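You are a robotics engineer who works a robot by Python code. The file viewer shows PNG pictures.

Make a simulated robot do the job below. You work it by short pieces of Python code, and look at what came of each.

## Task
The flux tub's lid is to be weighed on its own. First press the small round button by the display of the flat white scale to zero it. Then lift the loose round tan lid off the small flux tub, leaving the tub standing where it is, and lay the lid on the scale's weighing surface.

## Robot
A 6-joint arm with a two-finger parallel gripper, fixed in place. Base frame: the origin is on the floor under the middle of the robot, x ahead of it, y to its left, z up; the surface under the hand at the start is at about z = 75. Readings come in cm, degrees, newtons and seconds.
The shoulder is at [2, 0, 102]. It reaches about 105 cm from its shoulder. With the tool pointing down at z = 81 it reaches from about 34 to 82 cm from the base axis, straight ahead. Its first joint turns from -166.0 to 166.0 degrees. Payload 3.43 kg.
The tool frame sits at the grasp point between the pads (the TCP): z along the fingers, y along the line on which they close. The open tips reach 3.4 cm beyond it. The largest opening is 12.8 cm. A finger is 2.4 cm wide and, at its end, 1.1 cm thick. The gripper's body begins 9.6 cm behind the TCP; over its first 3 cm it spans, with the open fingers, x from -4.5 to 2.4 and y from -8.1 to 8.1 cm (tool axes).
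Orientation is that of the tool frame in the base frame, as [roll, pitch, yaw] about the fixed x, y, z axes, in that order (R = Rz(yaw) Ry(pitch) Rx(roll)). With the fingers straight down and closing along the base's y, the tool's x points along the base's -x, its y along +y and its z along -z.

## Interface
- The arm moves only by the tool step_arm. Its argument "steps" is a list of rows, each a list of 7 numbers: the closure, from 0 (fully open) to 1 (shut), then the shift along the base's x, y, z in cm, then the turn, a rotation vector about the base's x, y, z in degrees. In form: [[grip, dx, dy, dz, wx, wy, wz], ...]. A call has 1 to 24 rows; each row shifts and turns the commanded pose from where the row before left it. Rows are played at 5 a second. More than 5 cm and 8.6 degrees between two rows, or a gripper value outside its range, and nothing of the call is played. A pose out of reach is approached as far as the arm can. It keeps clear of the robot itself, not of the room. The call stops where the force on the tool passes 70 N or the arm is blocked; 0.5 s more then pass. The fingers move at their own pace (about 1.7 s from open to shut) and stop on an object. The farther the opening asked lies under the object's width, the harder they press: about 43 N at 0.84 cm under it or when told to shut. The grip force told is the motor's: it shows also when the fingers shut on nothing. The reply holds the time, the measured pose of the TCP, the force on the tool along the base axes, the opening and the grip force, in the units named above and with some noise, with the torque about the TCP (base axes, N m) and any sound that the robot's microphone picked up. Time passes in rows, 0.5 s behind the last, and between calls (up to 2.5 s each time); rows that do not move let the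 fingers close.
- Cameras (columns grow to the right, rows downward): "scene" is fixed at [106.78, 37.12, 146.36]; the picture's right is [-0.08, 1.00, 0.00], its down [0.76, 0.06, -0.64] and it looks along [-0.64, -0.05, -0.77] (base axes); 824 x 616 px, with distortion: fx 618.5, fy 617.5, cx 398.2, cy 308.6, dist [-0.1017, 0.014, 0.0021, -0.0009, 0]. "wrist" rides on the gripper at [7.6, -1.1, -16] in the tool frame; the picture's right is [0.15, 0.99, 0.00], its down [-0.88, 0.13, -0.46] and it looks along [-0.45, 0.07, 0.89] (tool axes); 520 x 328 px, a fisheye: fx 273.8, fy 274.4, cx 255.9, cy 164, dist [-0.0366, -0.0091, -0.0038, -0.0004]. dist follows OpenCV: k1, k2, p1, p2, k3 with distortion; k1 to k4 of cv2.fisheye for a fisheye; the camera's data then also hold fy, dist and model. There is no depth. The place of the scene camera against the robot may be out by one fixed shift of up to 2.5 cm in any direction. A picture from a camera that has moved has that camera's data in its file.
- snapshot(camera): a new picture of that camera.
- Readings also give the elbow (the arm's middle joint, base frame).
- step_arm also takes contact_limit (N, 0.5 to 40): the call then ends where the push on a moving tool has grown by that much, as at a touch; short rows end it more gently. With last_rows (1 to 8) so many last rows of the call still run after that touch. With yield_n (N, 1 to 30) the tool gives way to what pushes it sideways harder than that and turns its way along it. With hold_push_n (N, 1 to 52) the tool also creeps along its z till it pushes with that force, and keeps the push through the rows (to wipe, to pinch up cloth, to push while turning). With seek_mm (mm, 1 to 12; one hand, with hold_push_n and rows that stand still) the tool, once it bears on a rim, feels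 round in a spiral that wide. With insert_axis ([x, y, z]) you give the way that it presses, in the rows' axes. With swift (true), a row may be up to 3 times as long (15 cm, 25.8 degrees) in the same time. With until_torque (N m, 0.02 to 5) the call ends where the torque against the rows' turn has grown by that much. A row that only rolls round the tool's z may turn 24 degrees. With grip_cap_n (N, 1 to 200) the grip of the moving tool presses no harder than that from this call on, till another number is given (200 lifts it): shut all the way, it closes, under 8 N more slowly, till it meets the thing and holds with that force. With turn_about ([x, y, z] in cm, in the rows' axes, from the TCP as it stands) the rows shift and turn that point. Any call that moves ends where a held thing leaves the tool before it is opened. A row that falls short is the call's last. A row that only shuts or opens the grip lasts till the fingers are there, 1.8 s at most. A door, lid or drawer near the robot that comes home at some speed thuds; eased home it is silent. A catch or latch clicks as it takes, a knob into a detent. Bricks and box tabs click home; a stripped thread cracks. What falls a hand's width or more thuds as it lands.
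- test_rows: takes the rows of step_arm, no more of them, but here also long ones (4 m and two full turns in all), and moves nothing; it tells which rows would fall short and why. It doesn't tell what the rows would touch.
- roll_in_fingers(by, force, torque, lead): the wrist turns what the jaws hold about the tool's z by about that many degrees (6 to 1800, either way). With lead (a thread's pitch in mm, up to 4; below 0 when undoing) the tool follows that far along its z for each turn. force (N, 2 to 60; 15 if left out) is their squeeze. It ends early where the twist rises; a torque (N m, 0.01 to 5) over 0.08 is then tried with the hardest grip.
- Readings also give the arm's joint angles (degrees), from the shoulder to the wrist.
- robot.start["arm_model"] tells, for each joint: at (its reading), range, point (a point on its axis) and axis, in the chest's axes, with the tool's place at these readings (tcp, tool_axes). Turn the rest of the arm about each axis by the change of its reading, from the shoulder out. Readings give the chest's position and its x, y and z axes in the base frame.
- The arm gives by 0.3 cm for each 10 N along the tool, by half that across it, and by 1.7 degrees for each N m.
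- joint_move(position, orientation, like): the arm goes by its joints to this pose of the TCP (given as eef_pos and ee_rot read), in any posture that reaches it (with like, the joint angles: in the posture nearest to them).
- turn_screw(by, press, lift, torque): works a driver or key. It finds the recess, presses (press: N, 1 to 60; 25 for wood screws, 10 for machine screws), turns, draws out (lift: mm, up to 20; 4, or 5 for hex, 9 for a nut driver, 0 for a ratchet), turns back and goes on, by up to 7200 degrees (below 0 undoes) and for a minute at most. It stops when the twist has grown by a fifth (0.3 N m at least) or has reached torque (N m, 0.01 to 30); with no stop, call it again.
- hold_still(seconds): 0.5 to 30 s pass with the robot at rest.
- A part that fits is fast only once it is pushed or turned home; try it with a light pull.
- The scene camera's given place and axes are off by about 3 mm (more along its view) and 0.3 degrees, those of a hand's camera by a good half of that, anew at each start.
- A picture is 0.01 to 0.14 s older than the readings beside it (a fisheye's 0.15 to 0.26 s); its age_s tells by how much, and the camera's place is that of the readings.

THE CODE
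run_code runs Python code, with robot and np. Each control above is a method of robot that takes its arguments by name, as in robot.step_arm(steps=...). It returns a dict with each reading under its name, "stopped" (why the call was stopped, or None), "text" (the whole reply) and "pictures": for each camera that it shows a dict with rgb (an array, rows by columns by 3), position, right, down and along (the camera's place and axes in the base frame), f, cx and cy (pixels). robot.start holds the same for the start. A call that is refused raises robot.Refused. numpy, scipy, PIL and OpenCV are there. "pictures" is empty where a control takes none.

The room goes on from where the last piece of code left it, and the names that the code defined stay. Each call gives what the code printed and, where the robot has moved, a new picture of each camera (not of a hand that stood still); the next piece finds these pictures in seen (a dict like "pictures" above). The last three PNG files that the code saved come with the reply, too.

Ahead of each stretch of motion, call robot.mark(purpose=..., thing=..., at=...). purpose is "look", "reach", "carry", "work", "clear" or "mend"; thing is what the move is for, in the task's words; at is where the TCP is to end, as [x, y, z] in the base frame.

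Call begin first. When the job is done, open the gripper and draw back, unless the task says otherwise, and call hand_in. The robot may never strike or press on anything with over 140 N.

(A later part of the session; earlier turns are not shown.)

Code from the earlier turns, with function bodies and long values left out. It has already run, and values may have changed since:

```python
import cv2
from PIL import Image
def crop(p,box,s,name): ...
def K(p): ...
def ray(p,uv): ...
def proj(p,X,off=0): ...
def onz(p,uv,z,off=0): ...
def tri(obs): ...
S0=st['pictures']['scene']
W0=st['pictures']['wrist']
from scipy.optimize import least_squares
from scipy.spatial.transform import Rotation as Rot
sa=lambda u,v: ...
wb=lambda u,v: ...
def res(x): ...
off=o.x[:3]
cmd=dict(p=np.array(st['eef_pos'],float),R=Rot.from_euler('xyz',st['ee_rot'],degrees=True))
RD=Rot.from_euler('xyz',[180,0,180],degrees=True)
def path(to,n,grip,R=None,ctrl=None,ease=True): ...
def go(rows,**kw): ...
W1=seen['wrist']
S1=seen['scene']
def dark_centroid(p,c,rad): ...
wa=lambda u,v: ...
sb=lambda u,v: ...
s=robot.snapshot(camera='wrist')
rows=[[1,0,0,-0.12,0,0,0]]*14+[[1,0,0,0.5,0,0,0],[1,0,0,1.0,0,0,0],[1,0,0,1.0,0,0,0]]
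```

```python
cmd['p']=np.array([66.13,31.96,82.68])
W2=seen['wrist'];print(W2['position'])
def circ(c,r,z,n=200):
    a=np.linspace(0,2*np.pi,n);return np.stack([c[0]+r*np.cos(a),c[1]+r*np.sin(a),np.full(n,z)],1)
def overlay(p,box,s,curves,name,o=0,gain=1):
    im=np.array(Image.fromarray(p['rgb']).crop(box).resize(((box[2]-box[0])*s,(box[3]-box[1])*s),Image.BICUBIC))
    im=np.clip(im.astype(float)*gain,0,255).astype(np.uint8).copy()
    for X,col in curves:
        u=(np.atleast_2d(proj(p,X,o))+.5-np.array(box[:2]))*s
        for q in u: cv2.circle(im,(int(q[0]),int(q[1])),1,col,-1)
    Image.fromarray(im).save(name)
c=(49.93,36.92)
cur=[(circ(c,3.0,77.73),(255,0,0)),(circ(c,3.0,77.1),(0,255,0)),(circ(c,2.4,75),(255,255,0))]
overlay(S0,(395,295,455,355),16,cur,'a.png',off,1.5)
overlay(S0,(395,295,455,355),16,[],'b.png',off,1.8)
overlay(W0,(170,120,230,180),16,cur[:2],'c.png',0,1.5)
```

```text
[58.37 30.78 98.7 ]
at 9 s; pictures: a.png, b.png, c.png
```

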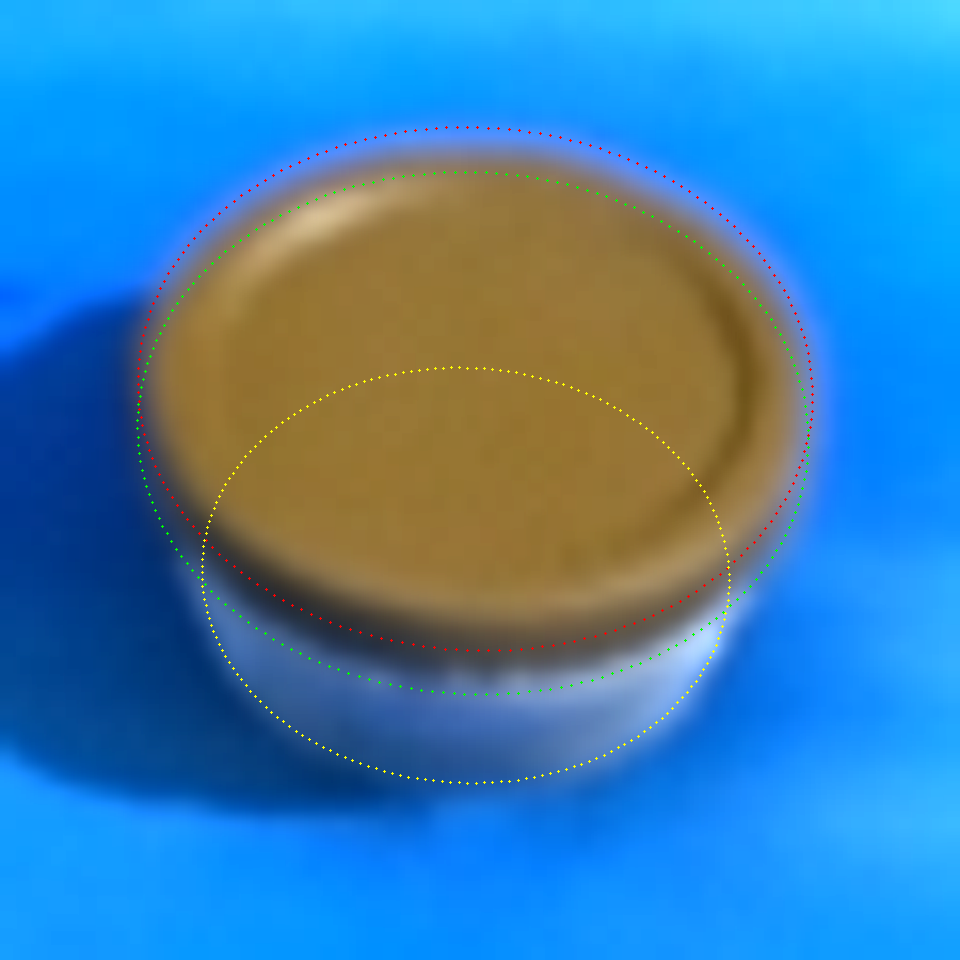

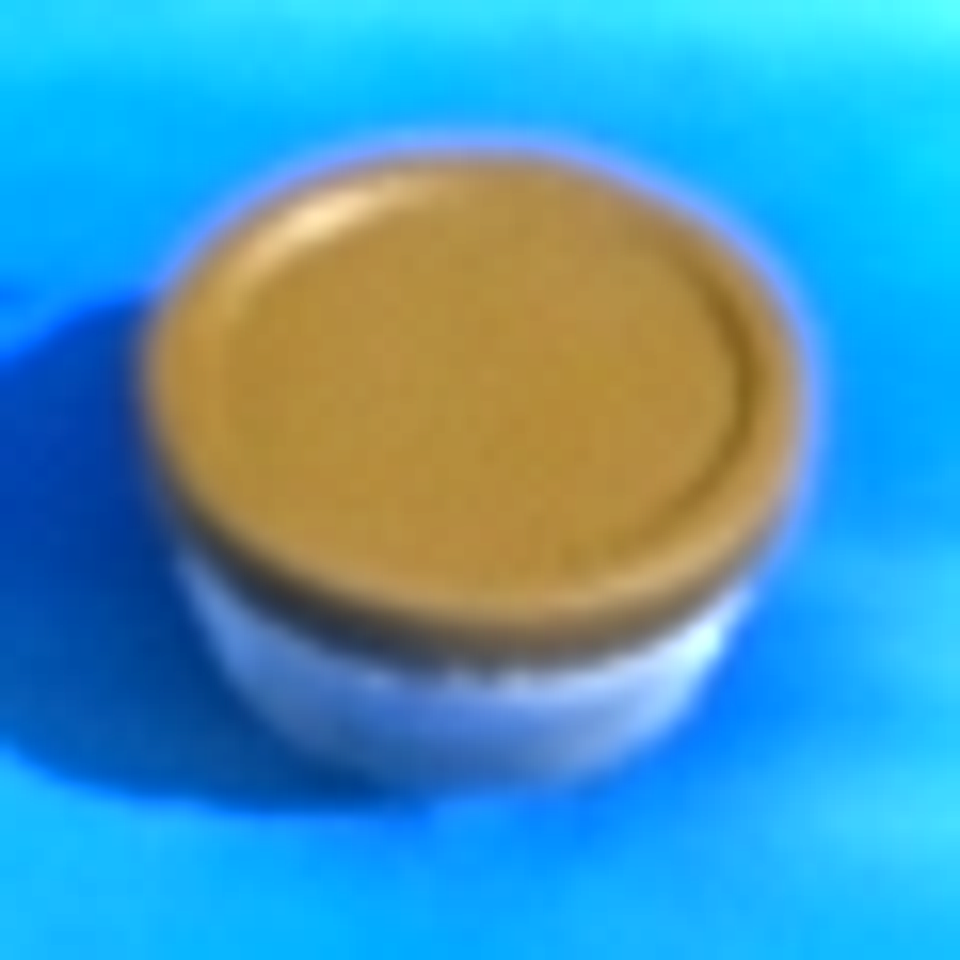

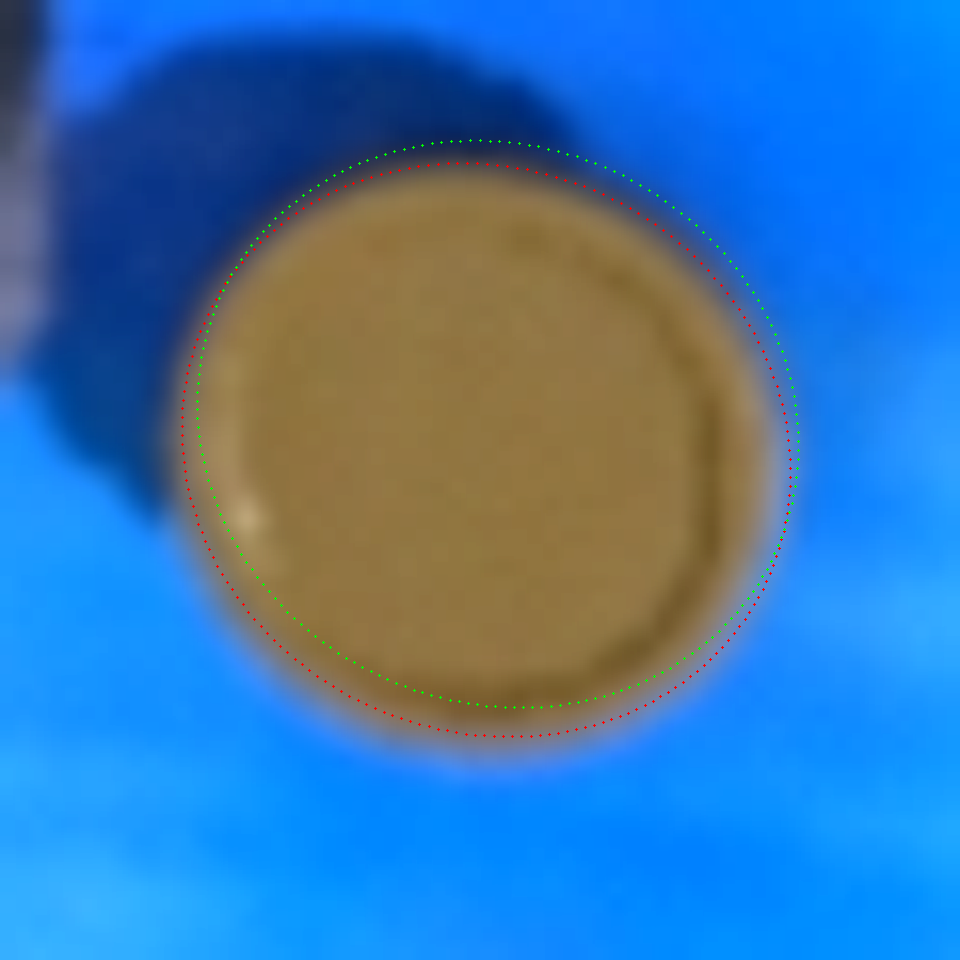

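```python
RL=Rot.from_rotvec([0,-8,0],degrees=True)*RD
print(RL.as_matrix().round(3))
robot.mark(purpose='reach',thing='tan lid of the flux tub',at=[49.55,36.9,80.55])
r=go(path([49.6,36.9,84.0],9,0.34,R=RL,ctrl=[[63,33,87],[52,36.2,88]]))
```

```text
[[-0.99   0.     0.139]
 [ 0.     1.     0.   ]
 [-0.139  0.    -0.99 ]]
time_s: 11.4
eef_pos: [49.69, 36.89, 84.11]
ee_rot: [-179.9, 7.9, -180.0]
force: [-0.1, 0.3, 0.3]
wrist_torque: [0.03, 0.0, 0.03]
gripper_width: 8.43
gripper_force: 0.1
joint angles: [-39.9, 33.2, 0.0, 99.1, -7.8, 41.9, 45.5]
elbow: [21.27, 16.14, 133.3]
joints allow a turn about the tool's z of: [120.0, -210.0]
chest position: [-0.05, 0.05, 101.8]
chest axes: [[1.0, -0.0001, -0.0003], [0.0001, 1.0, -0.0001], [0.0003, 0.0001, 1.0]]
stopped None cmd [49.6 36.9 84. ]
at 11 s; pictures: scene, wrist
```

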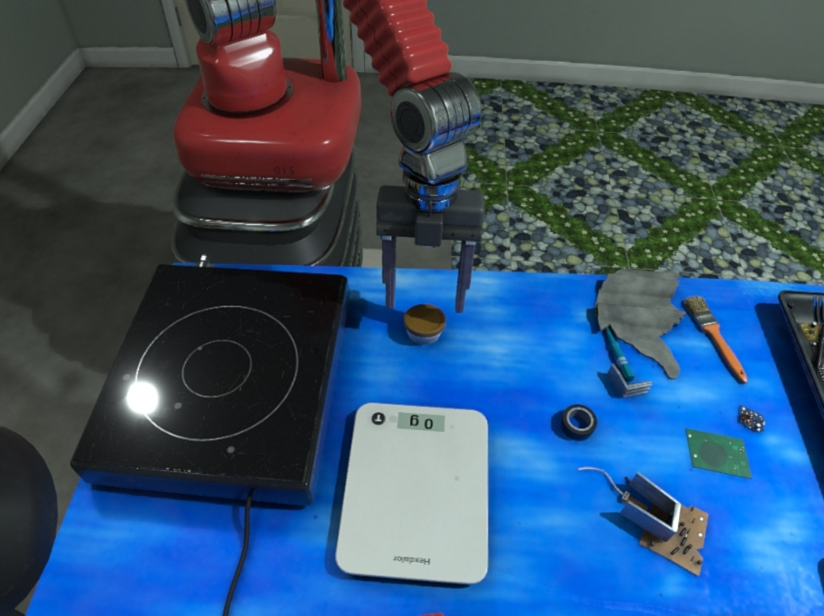

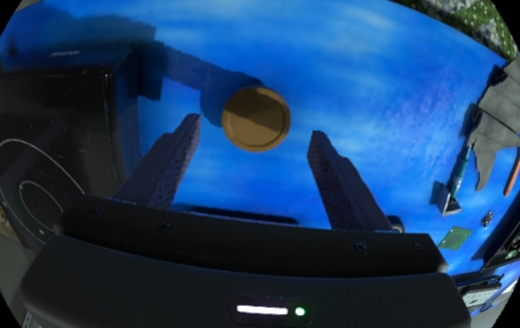

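```python
W3=seen['wrist'];S3=seen['scene'];print(W3['position'])
def tipedges(p,R,w):
    t=np.linspace(-1.2,1.2,12)
    return [np.array(p)+R.apply(np.stack([t,np.full(12,s*w/2),np.full(12,3.4)],1)) for s in(-1,1)]
p3=np.array([49.63,36.9,84.07])
print(p3+RL.apply([7.6,-1.1,-16]))
c=(49.95,36.9)
cur=[(circ(c,2.95,77.75),(255,0,0)),(circ(c,2.95,77.3),(0,255,0))]+[(e,(255,255,0)) for e in tipedges(p3,RL,8.43)]
overlay(W3,(180,70,340,175),9,cur,'a.png',0,1.6)
overlay(S3,(375,275,475,355),12,cur,'b.png',off,1.3)
overlay(W3,(210,72,302,164),11,[],'c.png',0,2.2)
```

```text
[39.88 35.65 98.9 ]
[39.87719306 35.8        98.85657353]
at 11 s; pictures: a.png, b.png, c.png
```

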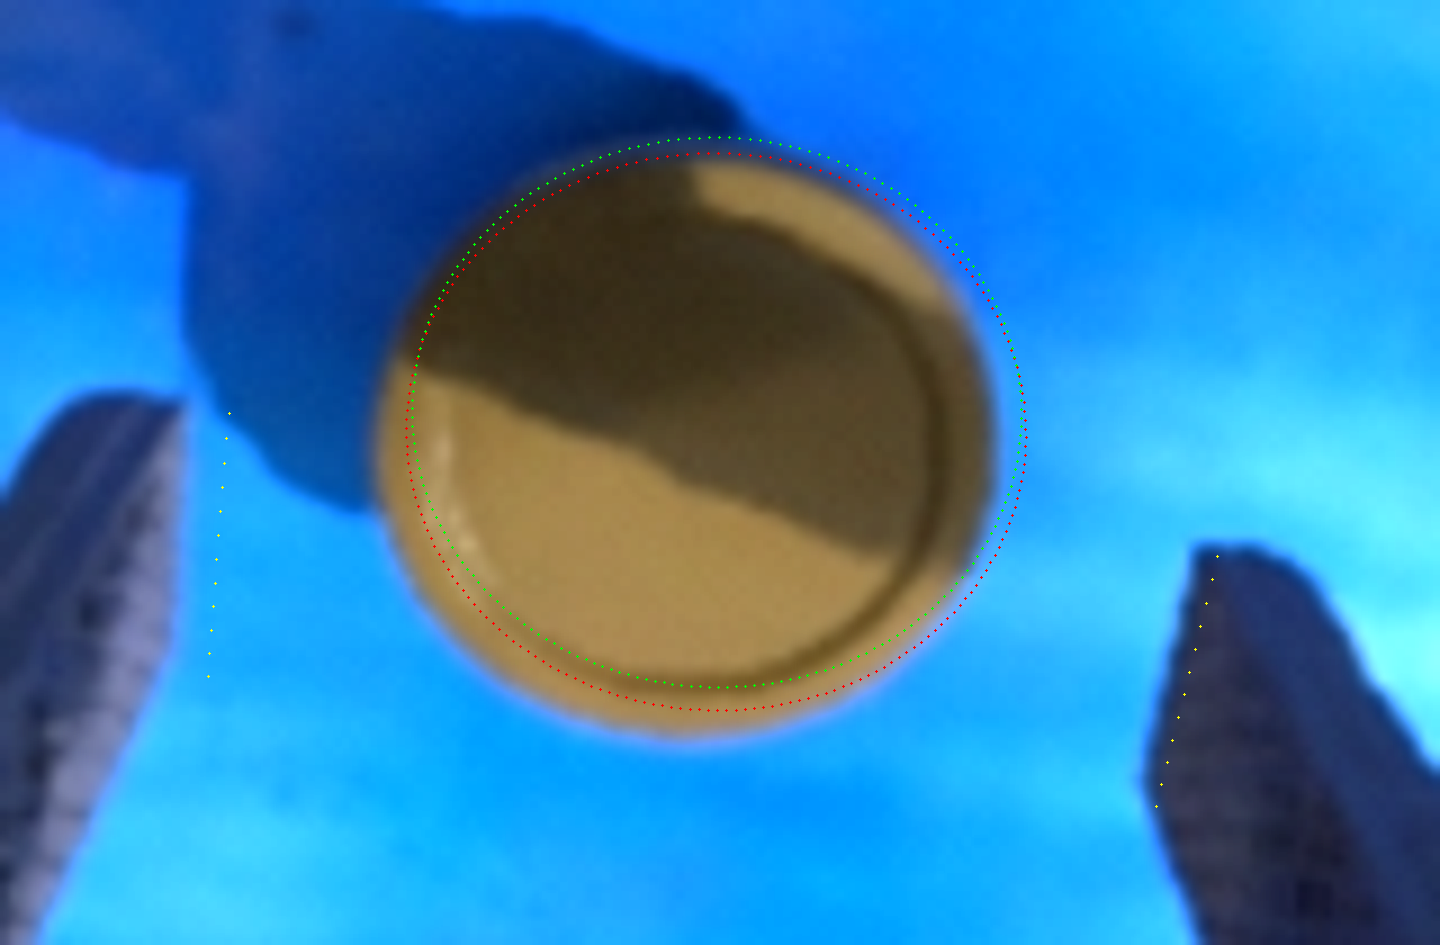

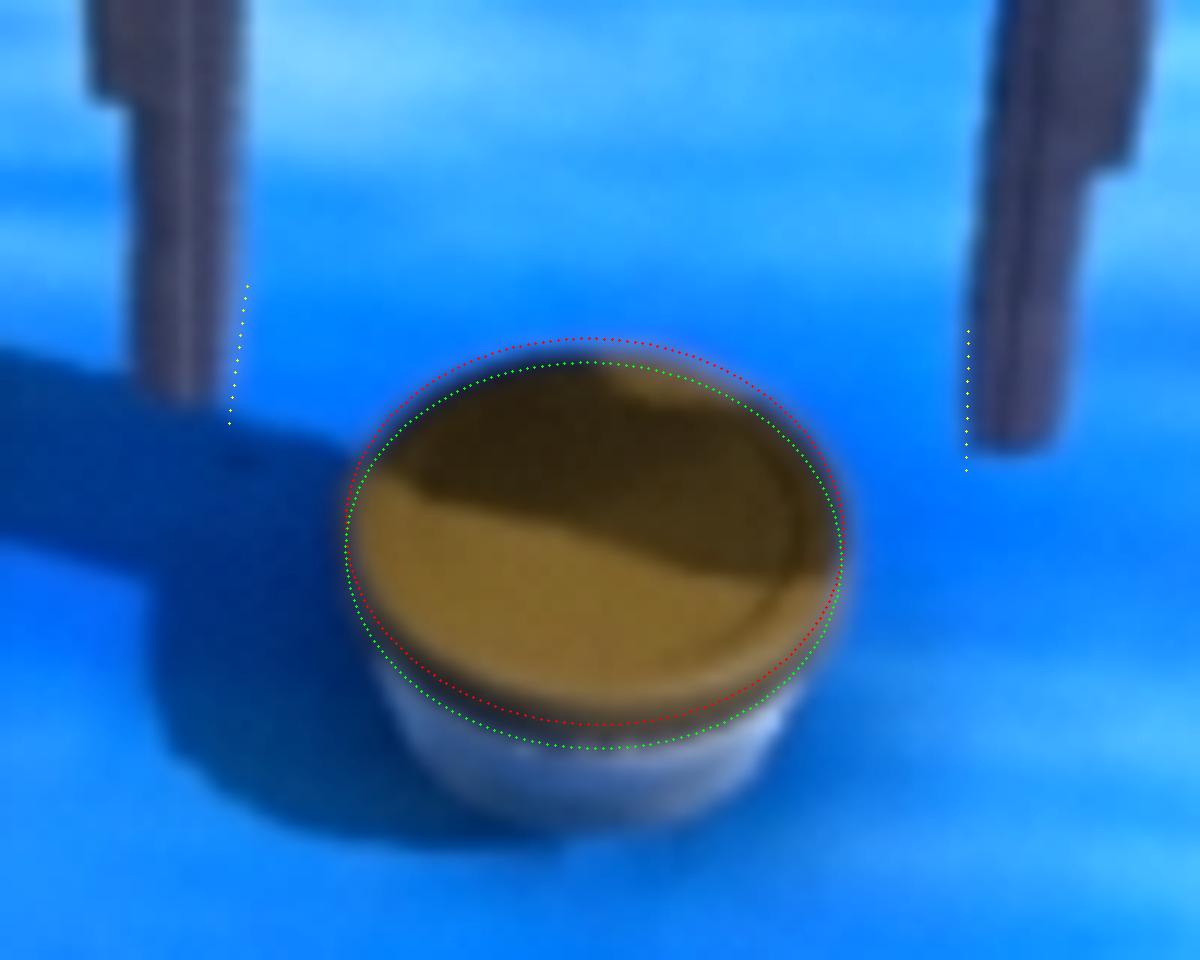

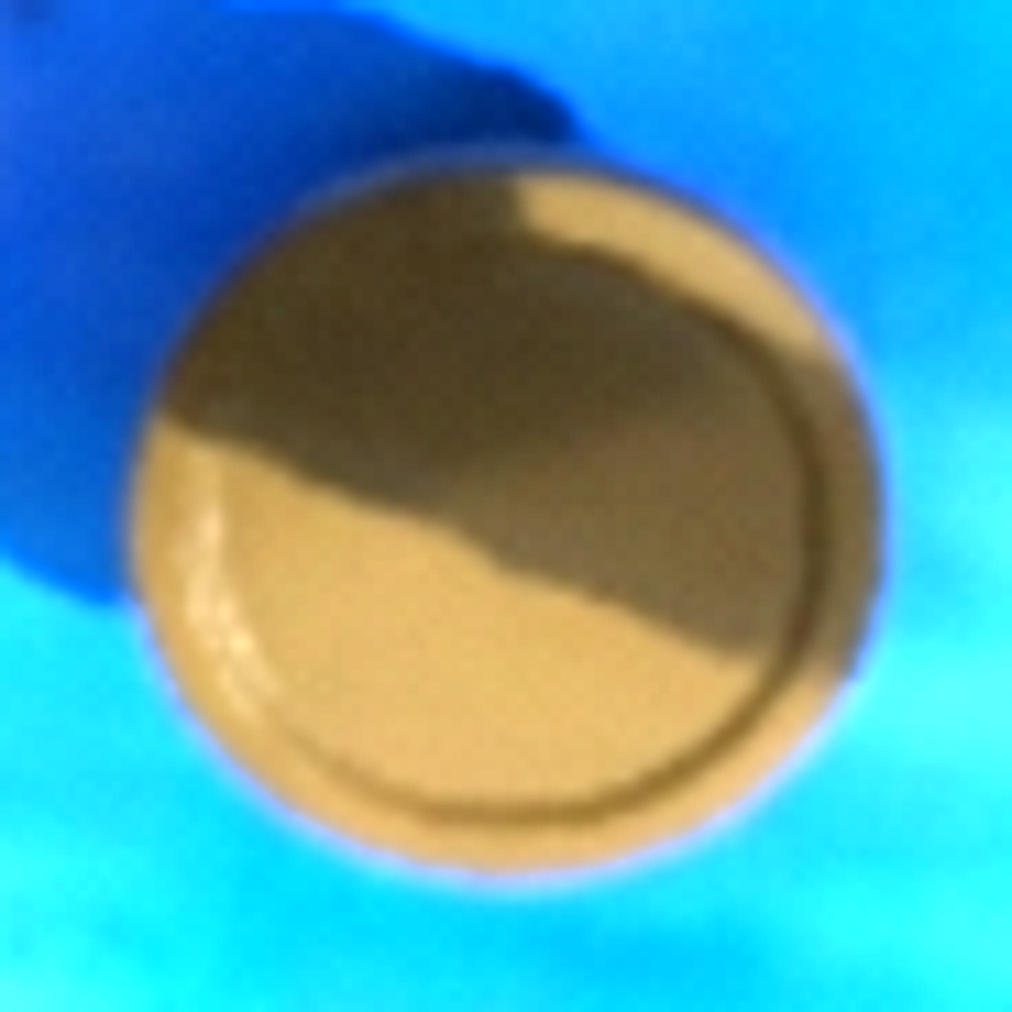

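```python
r=go(path([49.75,36.9,80.55],5,[0.34,0.37,0.40,0.42,0.42])+[[1,0,0,0,0,0,0]],grip_cap_n=10)
```

```text
time_s: 13.8
eef_pos: [49.84, 36.76, 80.57]
ee_rot: [179.8, 8.0, 179.9]
force: [0.5, 0.8, 0.8]
wrist_torque: [-0.01, -0.04, -0.01]
gripper_width: 6.2
gripper_force: 6.8
joint angles: [-39.8, 36.2, 0.0, 99.9, -8.2, 37.9, 46.0]
elbow: [22.52, 16.96, 131.83]
joints allow a turn about the tool's z of: [120.0, -220.0]
chest position: [-0.05, 0.05, 101.8]
chest axes: [[1.0, 0.0, -0.0003], [0.0, 1.0, -0.0001], [0.0003, 0.0001, 1.0]]
stopped None cmd [49.75 36.9  80.55]
at 14 s; pictures: scene, wrist
```

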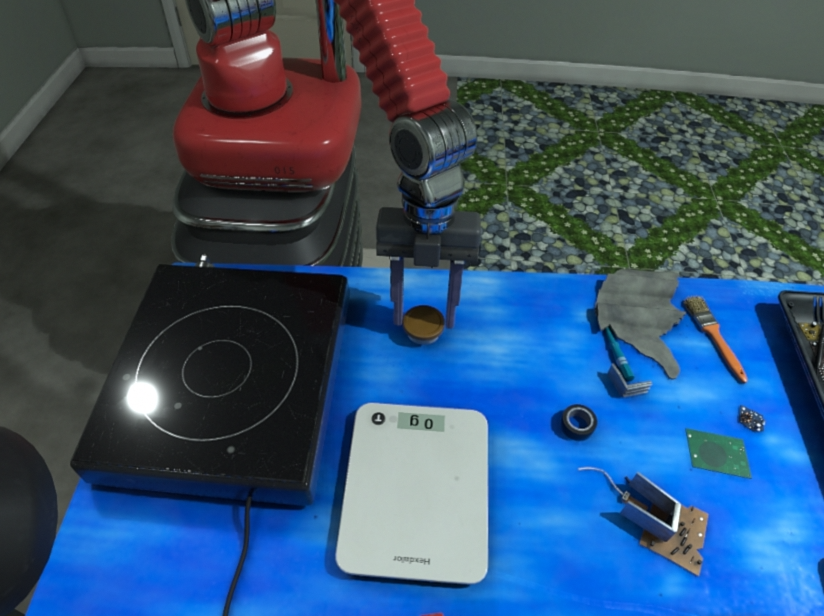

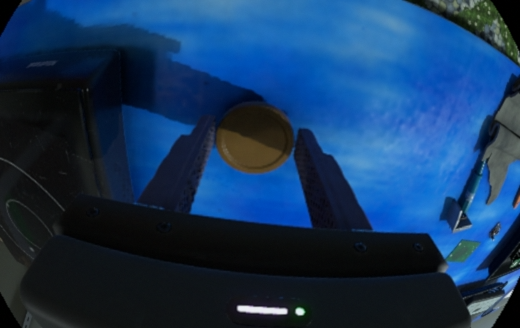

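```python
W4=seen['wrist'];S4=seen['scene']
overlay(W4,(180,80,340,185),8,[],'a.png',0,1.6)
overlay(S4,(375,275,475,355),12,[],'b.png',off,1.4)
```

```text
at 14 s; pictures: a.png, b.png
```

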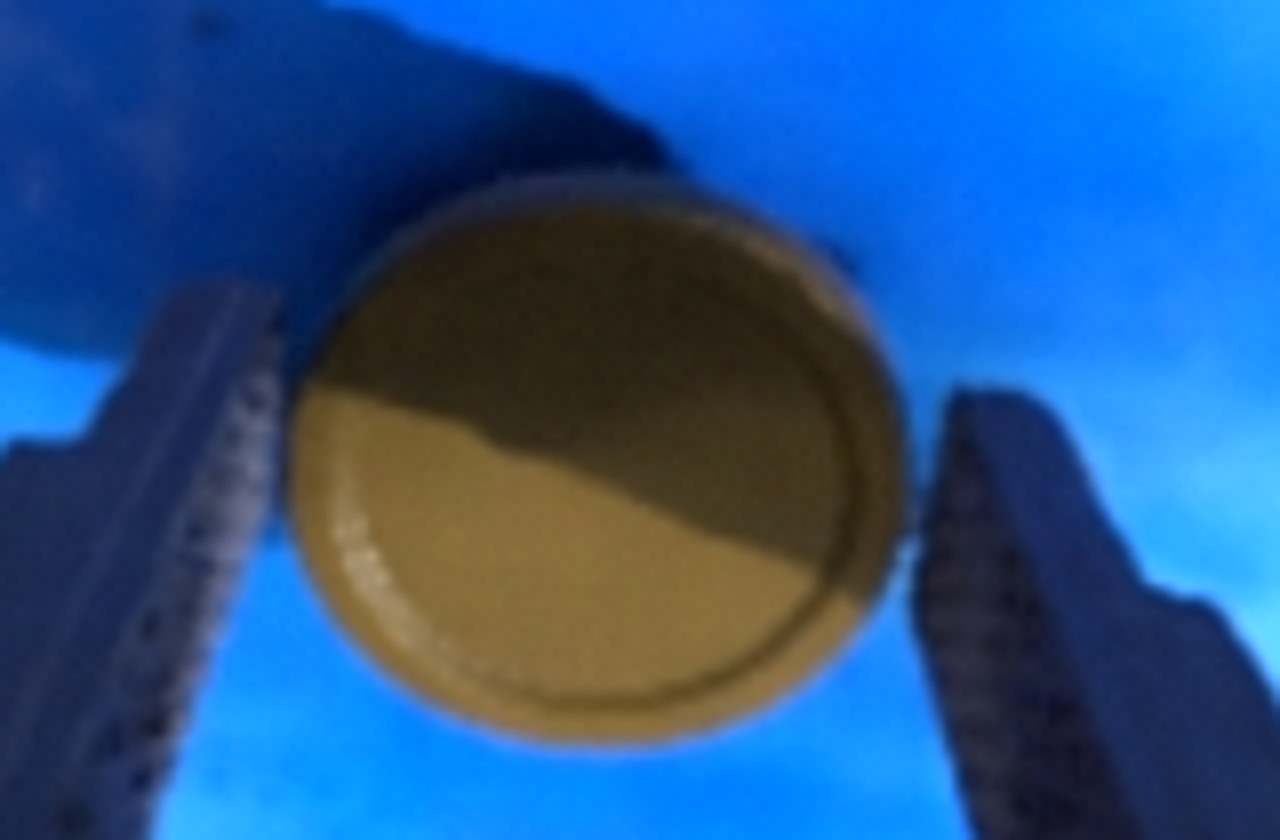

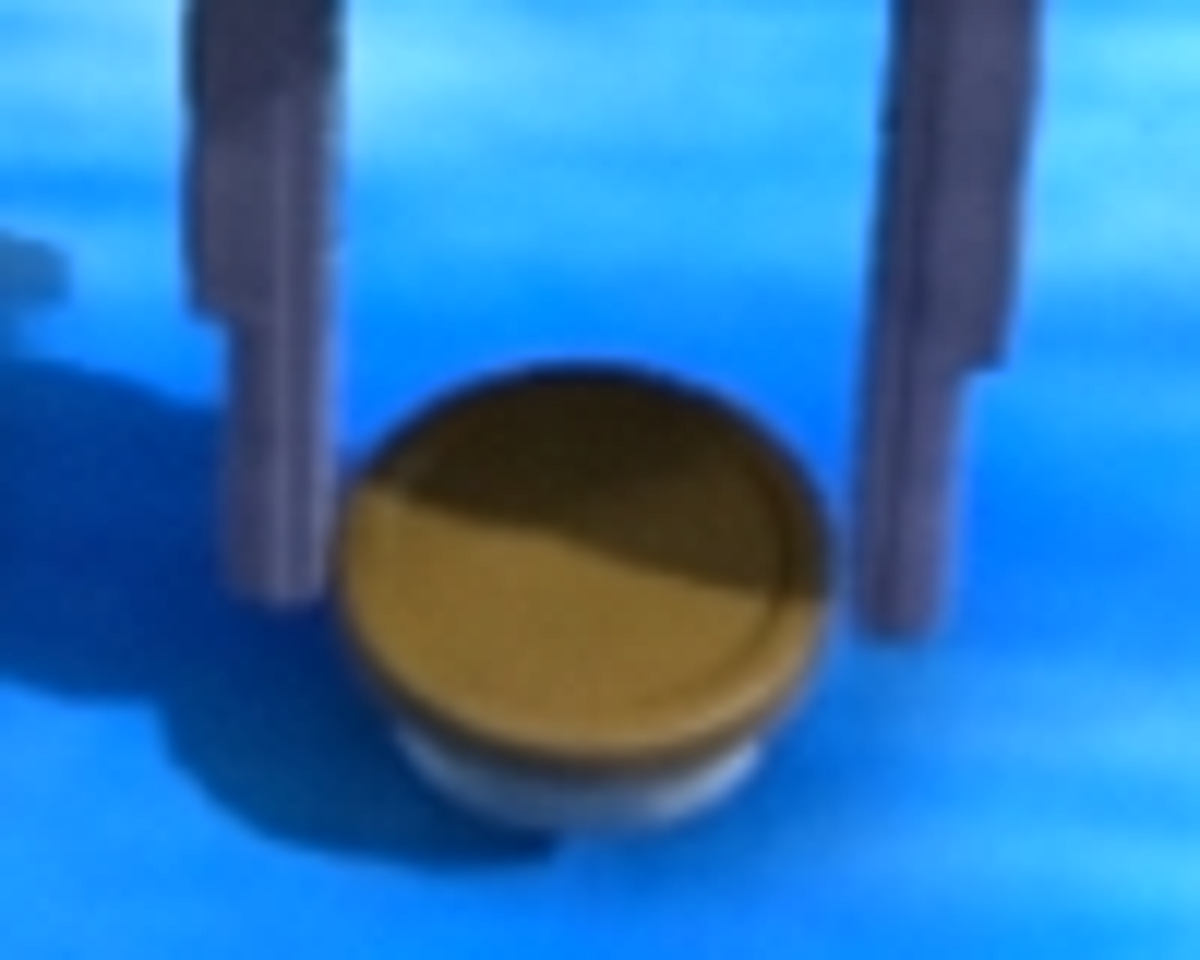

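```python
r=robot.hold_still(seconds=0.5);print(r['text'])
W5=robot.snapshot(camera='wrist')['pictures']['wrist'];S5=robot.snapshot(camera='scene')['pictures']['scene']
c=(49.95,36.9)
cur=[(circ(c,2.95,77.75),(255,0,0)),(circ(c,2.95,77.3),(0,255,0)),(circ(c,2.4,75),(255,255,0))]
overlay(W5,(180,80,340,185),8,[],'a.png',0,1.8)
overlay(S5,(375,275,475,355),12,cur,'b.png',off,1.4)
```

```text
time_s: 14.3
eef_pos: [49.84, 36.76, 80.57]
ee_rot: [179.8, 8.0, 179.9]
force: [-1.6, 0.4, -0.3]
mean force: [0.64, -0.31, 0.12]
wrist_torque: [0.01, 0.04, -0.04]
gripper_width: 6.2
gripper_force: 6.9
joint angles: [-39.8, 36.2, 0.0, 99.9, -8.3, 37.9, 46.0]
elbow: [22.52, 16.96, 131.83]
chest position: [-0.05, 0.05, 101.8]
chest axes: [[1.0, 0.0, -0.0003], [0.0, 1.0, -0.0001], [0.0003, 0.0001, 1.0]]
at 14 s; pictures: scene, wrist, a.png, b.png
```

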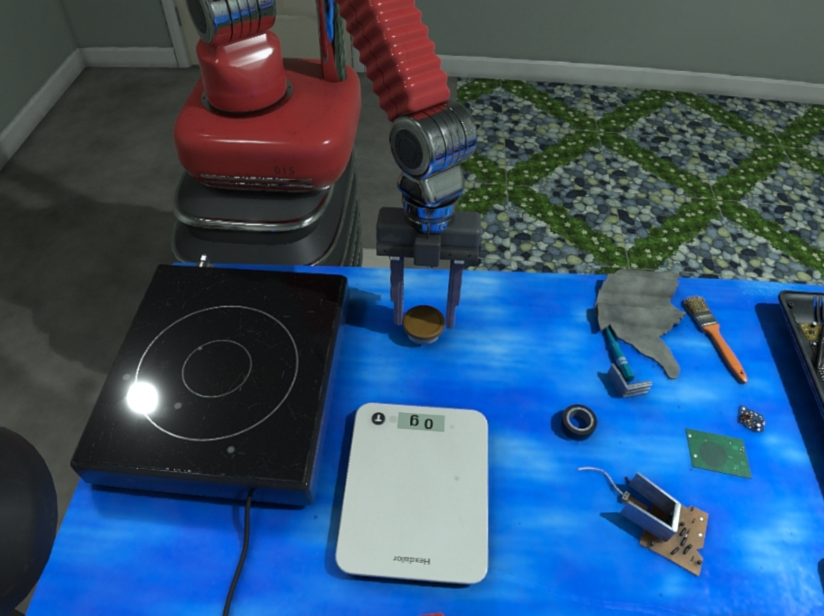

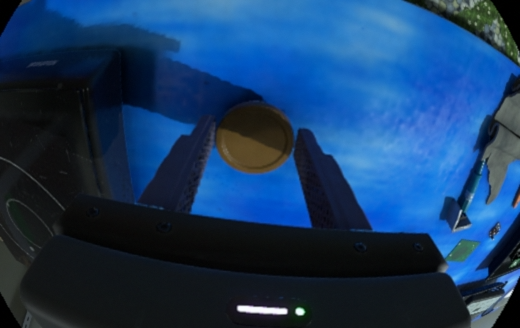

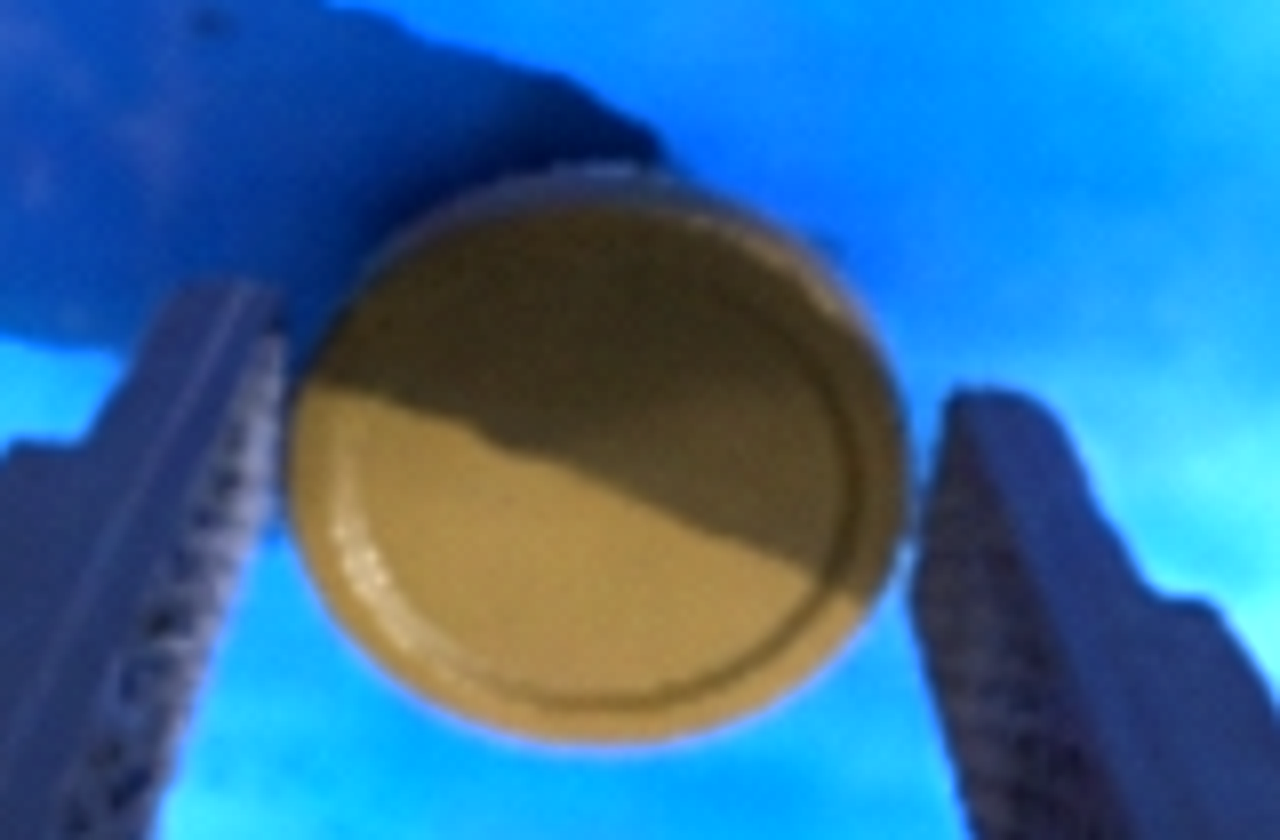

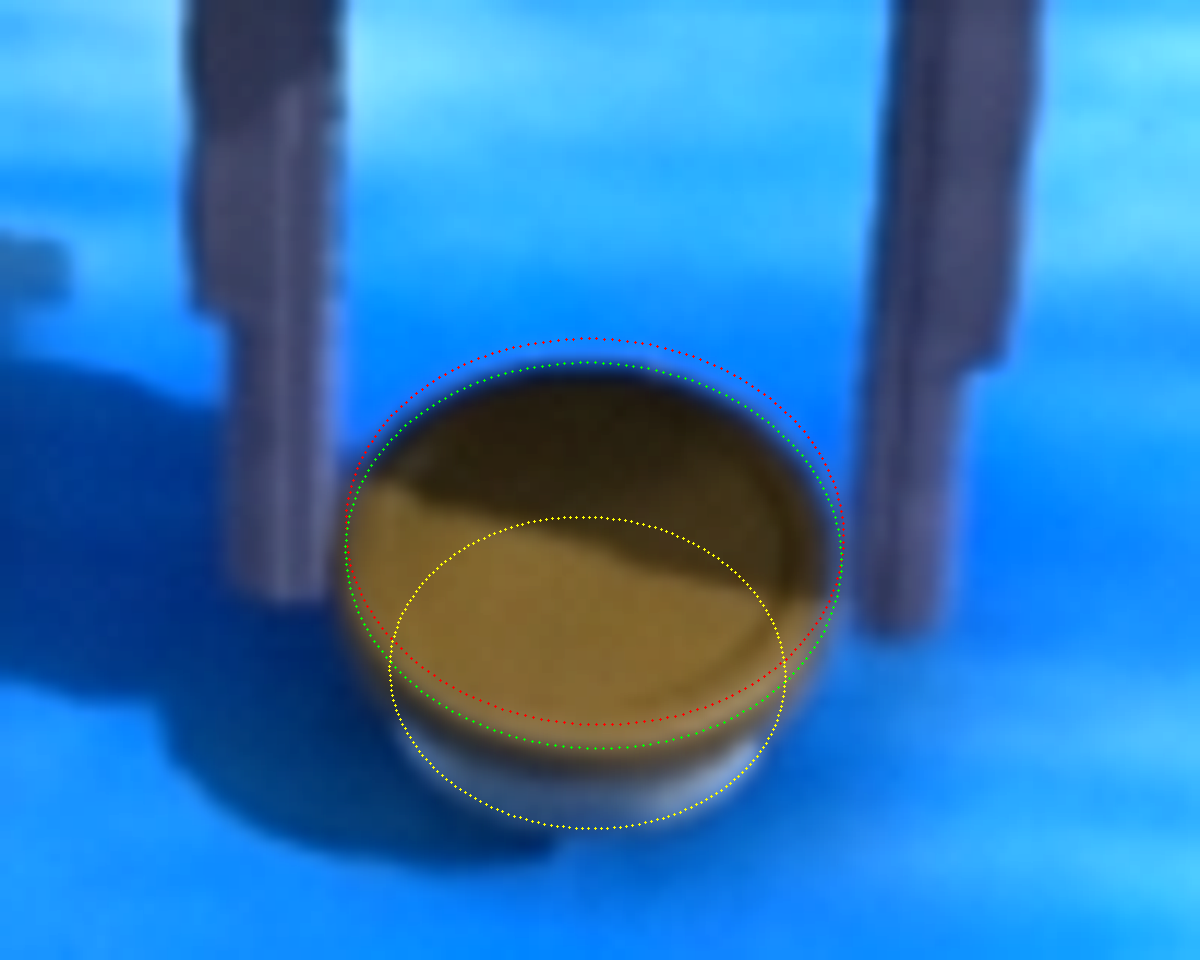

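```python
from scipy.ndimage import map_coordinates, gaussian_filter
def edgepts(p,c,r0,r1,angs):
    im=p['rgb'].astype(float);f=(im[...,2]-im[...,0])/(im.sum(2)+15)
    out=[]
    for a in np.radians(angs):
        rr=np.arange(r0,r1,0.1);x=c[0]+rr*np.cos(a);y=c[1]+rr*np.sin(a)
        v=map_coordinates(f,[y,x],order=1)
        k=np.argmax(v>0.1)
        if k>0: out.append((x[k],y[k]))
    return np.array(out)
def fitlid(views,x0,fixr=None,h=0.4):
    def res(x):
        R=Rot.from_rotvec([x[3],x[4],0],degrees=True);r=[]
        rad=fixr or x[5]
        P=np.vstack([circ((0,0),rad,0,120),circ((0,0),rad,-h,120)])
        for p,o,e in views:
            u=proj(p,R.apply(P)+x[:3],o)
            from scipy.spatial import ConvexHull
            H=ConvexHull(u).equations
            r+=list((e@H[:,:2].T+H[:,2]).max(1))
        return np.array(r)
    o=least_squares(res,x0,loss='soft_l1',f_scale=0.4)
    return o.x.round(2),np.std(o.fun).round(2)
A=np.arange(0,360,6)
print('before',fitlid([(W3,0,edgepts(W3,(256,119),15,45,A)),(S3,off,edgepts(S3,(424.3,319.5),8,28,A))],[50,36.9,77.8,0,0,3]))
print('now',fitlid([(W5,0,edgepts(W5,(254.5,138),15,48,A)),(S5,off,edgepts(S5,(423.5,322),8,28,A))],[50,36.9,77.8,0,0,3]))
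print(W5['position'],np.array([49.84,36.76,80.57])+RL.apply([7.6,-1.1,-16]))
```

```text
before (array([50.13, 36.69, 77.81, -1.99, -4.97,  2.94]), np.float64(1.03))
now (array([50.32, 36.75, 77.48, -1.31, -0.96,  2.93]), np.float64(0.58))
[39.85 35.62 95.36] [40.08719306 35.66       95.35657353]
at 14 s; pictures: none, as the robot has not moved
```

```python
robot.mark(purpose='carry',thing='tan lid of the flux tub',at=[74.8,37.4,80.5])
r=go(path([49.75,36.9,82.8],4,1))
W6=robot.snapshot(camera='wrist')['pictures']['wrist'];S6=robot.snapshot(camera='scene')['pictures']['scene']
overlay(W6,(180,70,340,185),8,[],'a.png',0,1.8)
overlay(S6,(375,275,475,355),12,cur[2:],'b.png',off,1.4)
```

```text
time_s: 15.4
eef_pos: [49.74, 36.97, 82.95]
ee_rot: [179.8, 8.0, 179.9]
force: [0.7, 0.2, -0.8]
wrist_torque: [0.01, -0.03, -0.02]
gripper_width: 6.2
gripper_force: 6.9
joint angles: [-39.8, 34.3, 0.0, 99.4, -7.8, 40.2, 45.5]
elbow: [21.64, 16.39, 132.35]
joints allow a turn about the tool's z of: [120.0, -210.0]
chest position: [-0.04, 0.05, 101.8]
chest axes: [[1.0, 0.0, -0.0003], [0.0, 1.0, -0.0001], [0.0003, 0.0001, 1.0]]
stopped None cmd [49.75 36.9  82.8 ]
at 15 s; pictures: scene, wrist, a.png, b.png
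```

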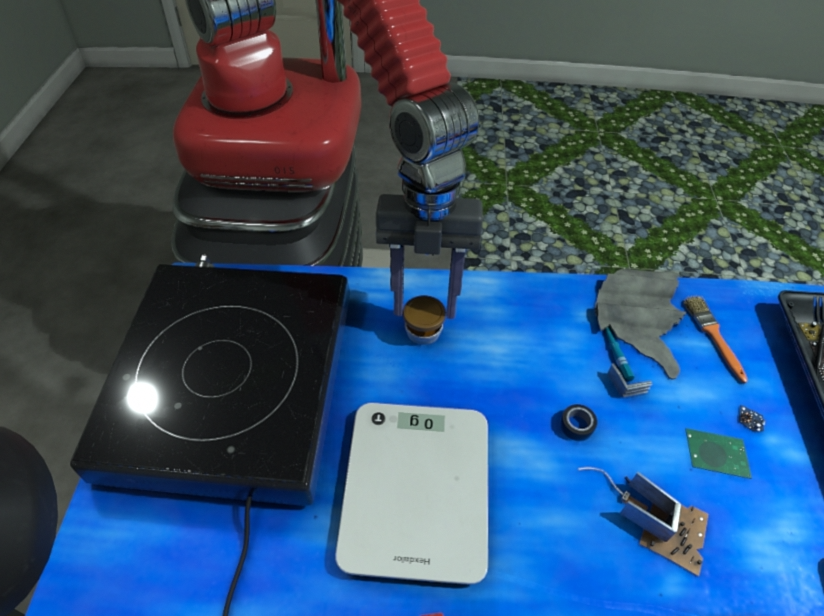

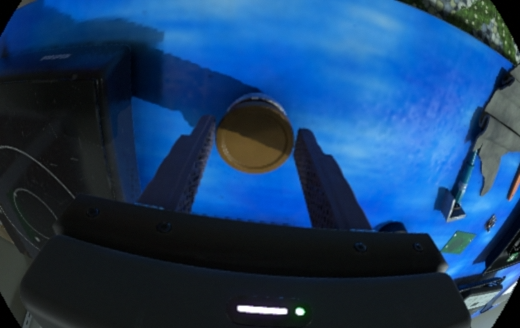

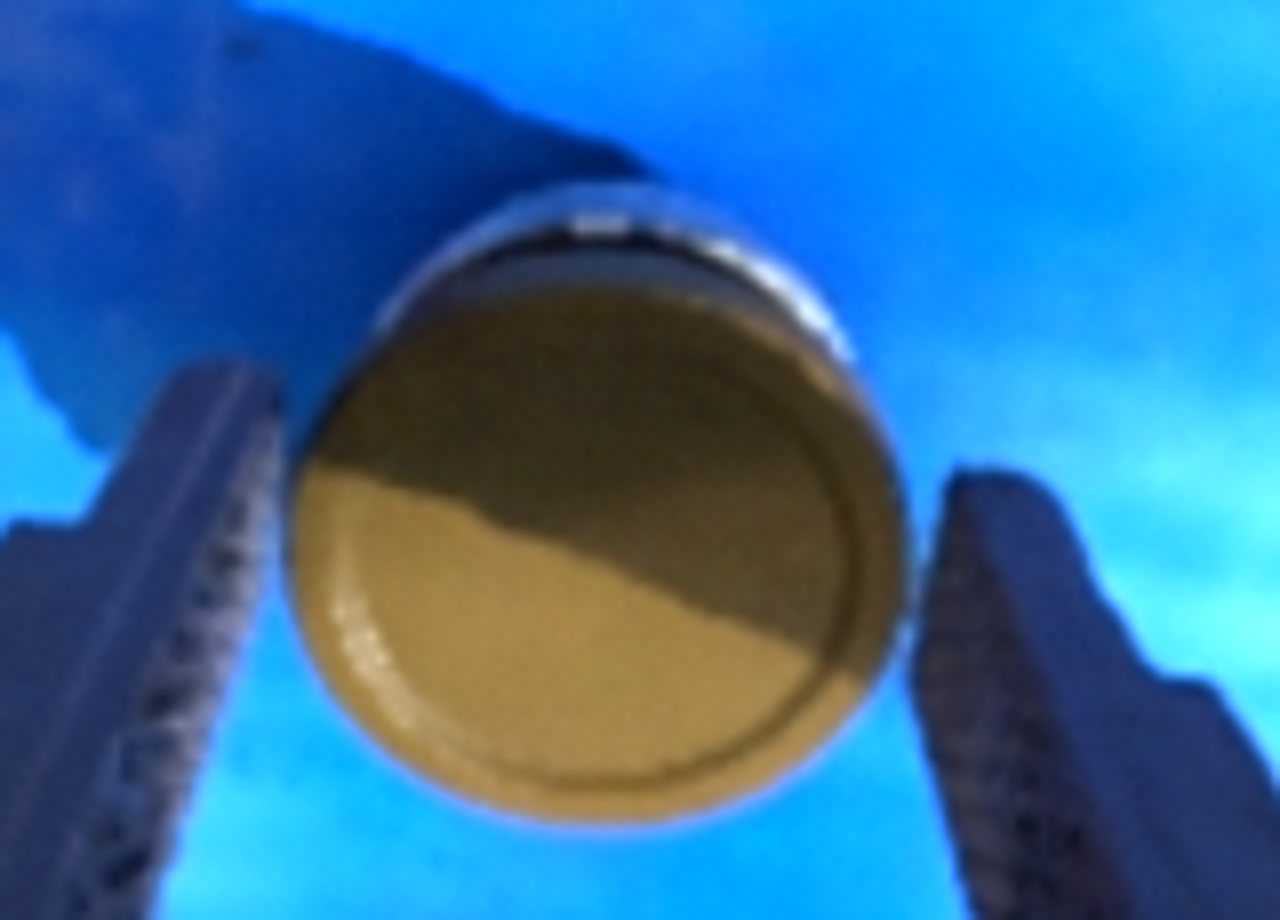

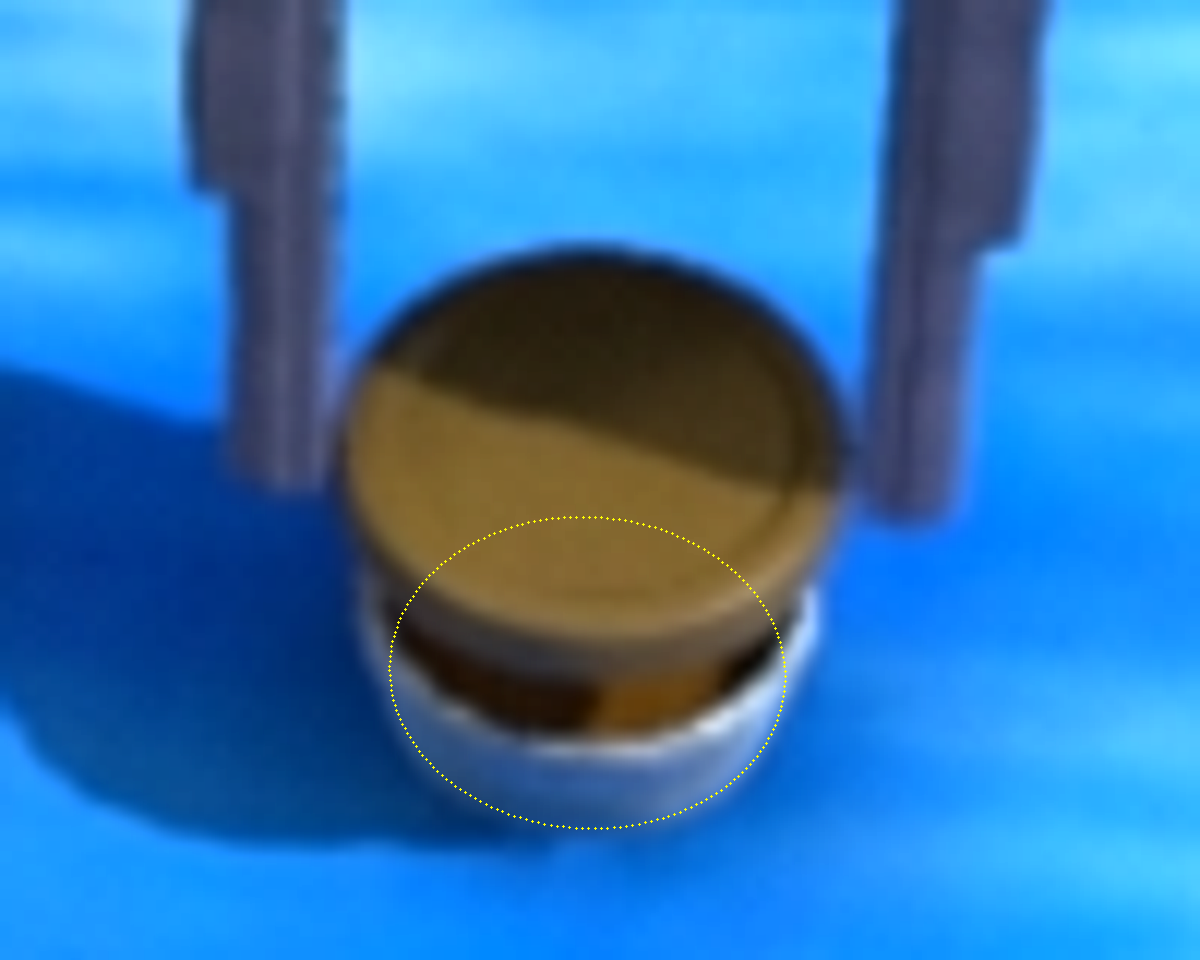

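```python
rows=path([74.7,37.4,81.3],11,1,ctrl=[[53,37,86.5],[73,37.4,87]])
t=robot.test_rows(steps=rows)['text'];print(t)
if 'every row' in t:
    r=go(rows)
    if not r['stopped']:
        r=go([[1,0,0,-d,0,0,0] for d in (0.3,0.25,0.2,0.12,0.1)],contact_limit=3)
W7=robot.snapshot(camera='wrist')['pictures']['wrist'];S7=robot.snapshot(camera='scene')['pictures']['scene']
overlay(W7,(160,60,350,195),7,[],'a.png',0,1.3)
overlay(S7,(360,440,480,540),10,[],'b.png',off,1.1)
```

```text
every row is in reach
time_s: 18.1
eef_pos: [74.5, 37.35, 81.34]
ee_rot: [179.8, 8.0, 179.9]
force: [-0.6, 0.2, -0.6]
wrist_torque: [0.01, -0.01, 0.0]
gripper_width: 6.2
gripper_force: 6.7
joint angles: [-28.3, 69.0, 0.0, 35.6, -4.0, 68.3, 29.6]
elbow: [35.95, 18.19, 112.31]
joints allow a turn about the tool's z of: [140.0, -200.0]
chest position: [-0.03, 0.05, 101.8]
chest axes: [[1.0, 0.0, -0.0005], [0.0, 1.0, -0.0001], [0.0005, 0.0001, 1.0]]
stopped None cmd [74.7 37.4 81.3]
time_s: 19.2
eef_pos: [74.8, 37.31, 80.55]
ee_rot: [179.9, 8.0, 179.9]
force: [0.3, 0.6, 2.8]
wrist_torque: [-0.03, -0.01, -0.01]
gripper_width: 6.2
gripper_force: 6.2
joint angles: [-28.3, 69.7, 0.0, 35.4, -4.0, 67.7, 29.6]
elbow: [35.81, 18.57, 112.28]
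joints allow a turn about the tool's z of: [140.0, -200.0]
chest position: [-0.03, 0.05, 101.8]
chest axes: [[1.0, 0.0, -0.0005], [0.0, 1.0, 0.0], [0.0005, 0.0, 1.0]]
stopped None cmd [74.7  37.4  80.33]
at 19 s; pictures: scene, wrist, a.png, b.png
```

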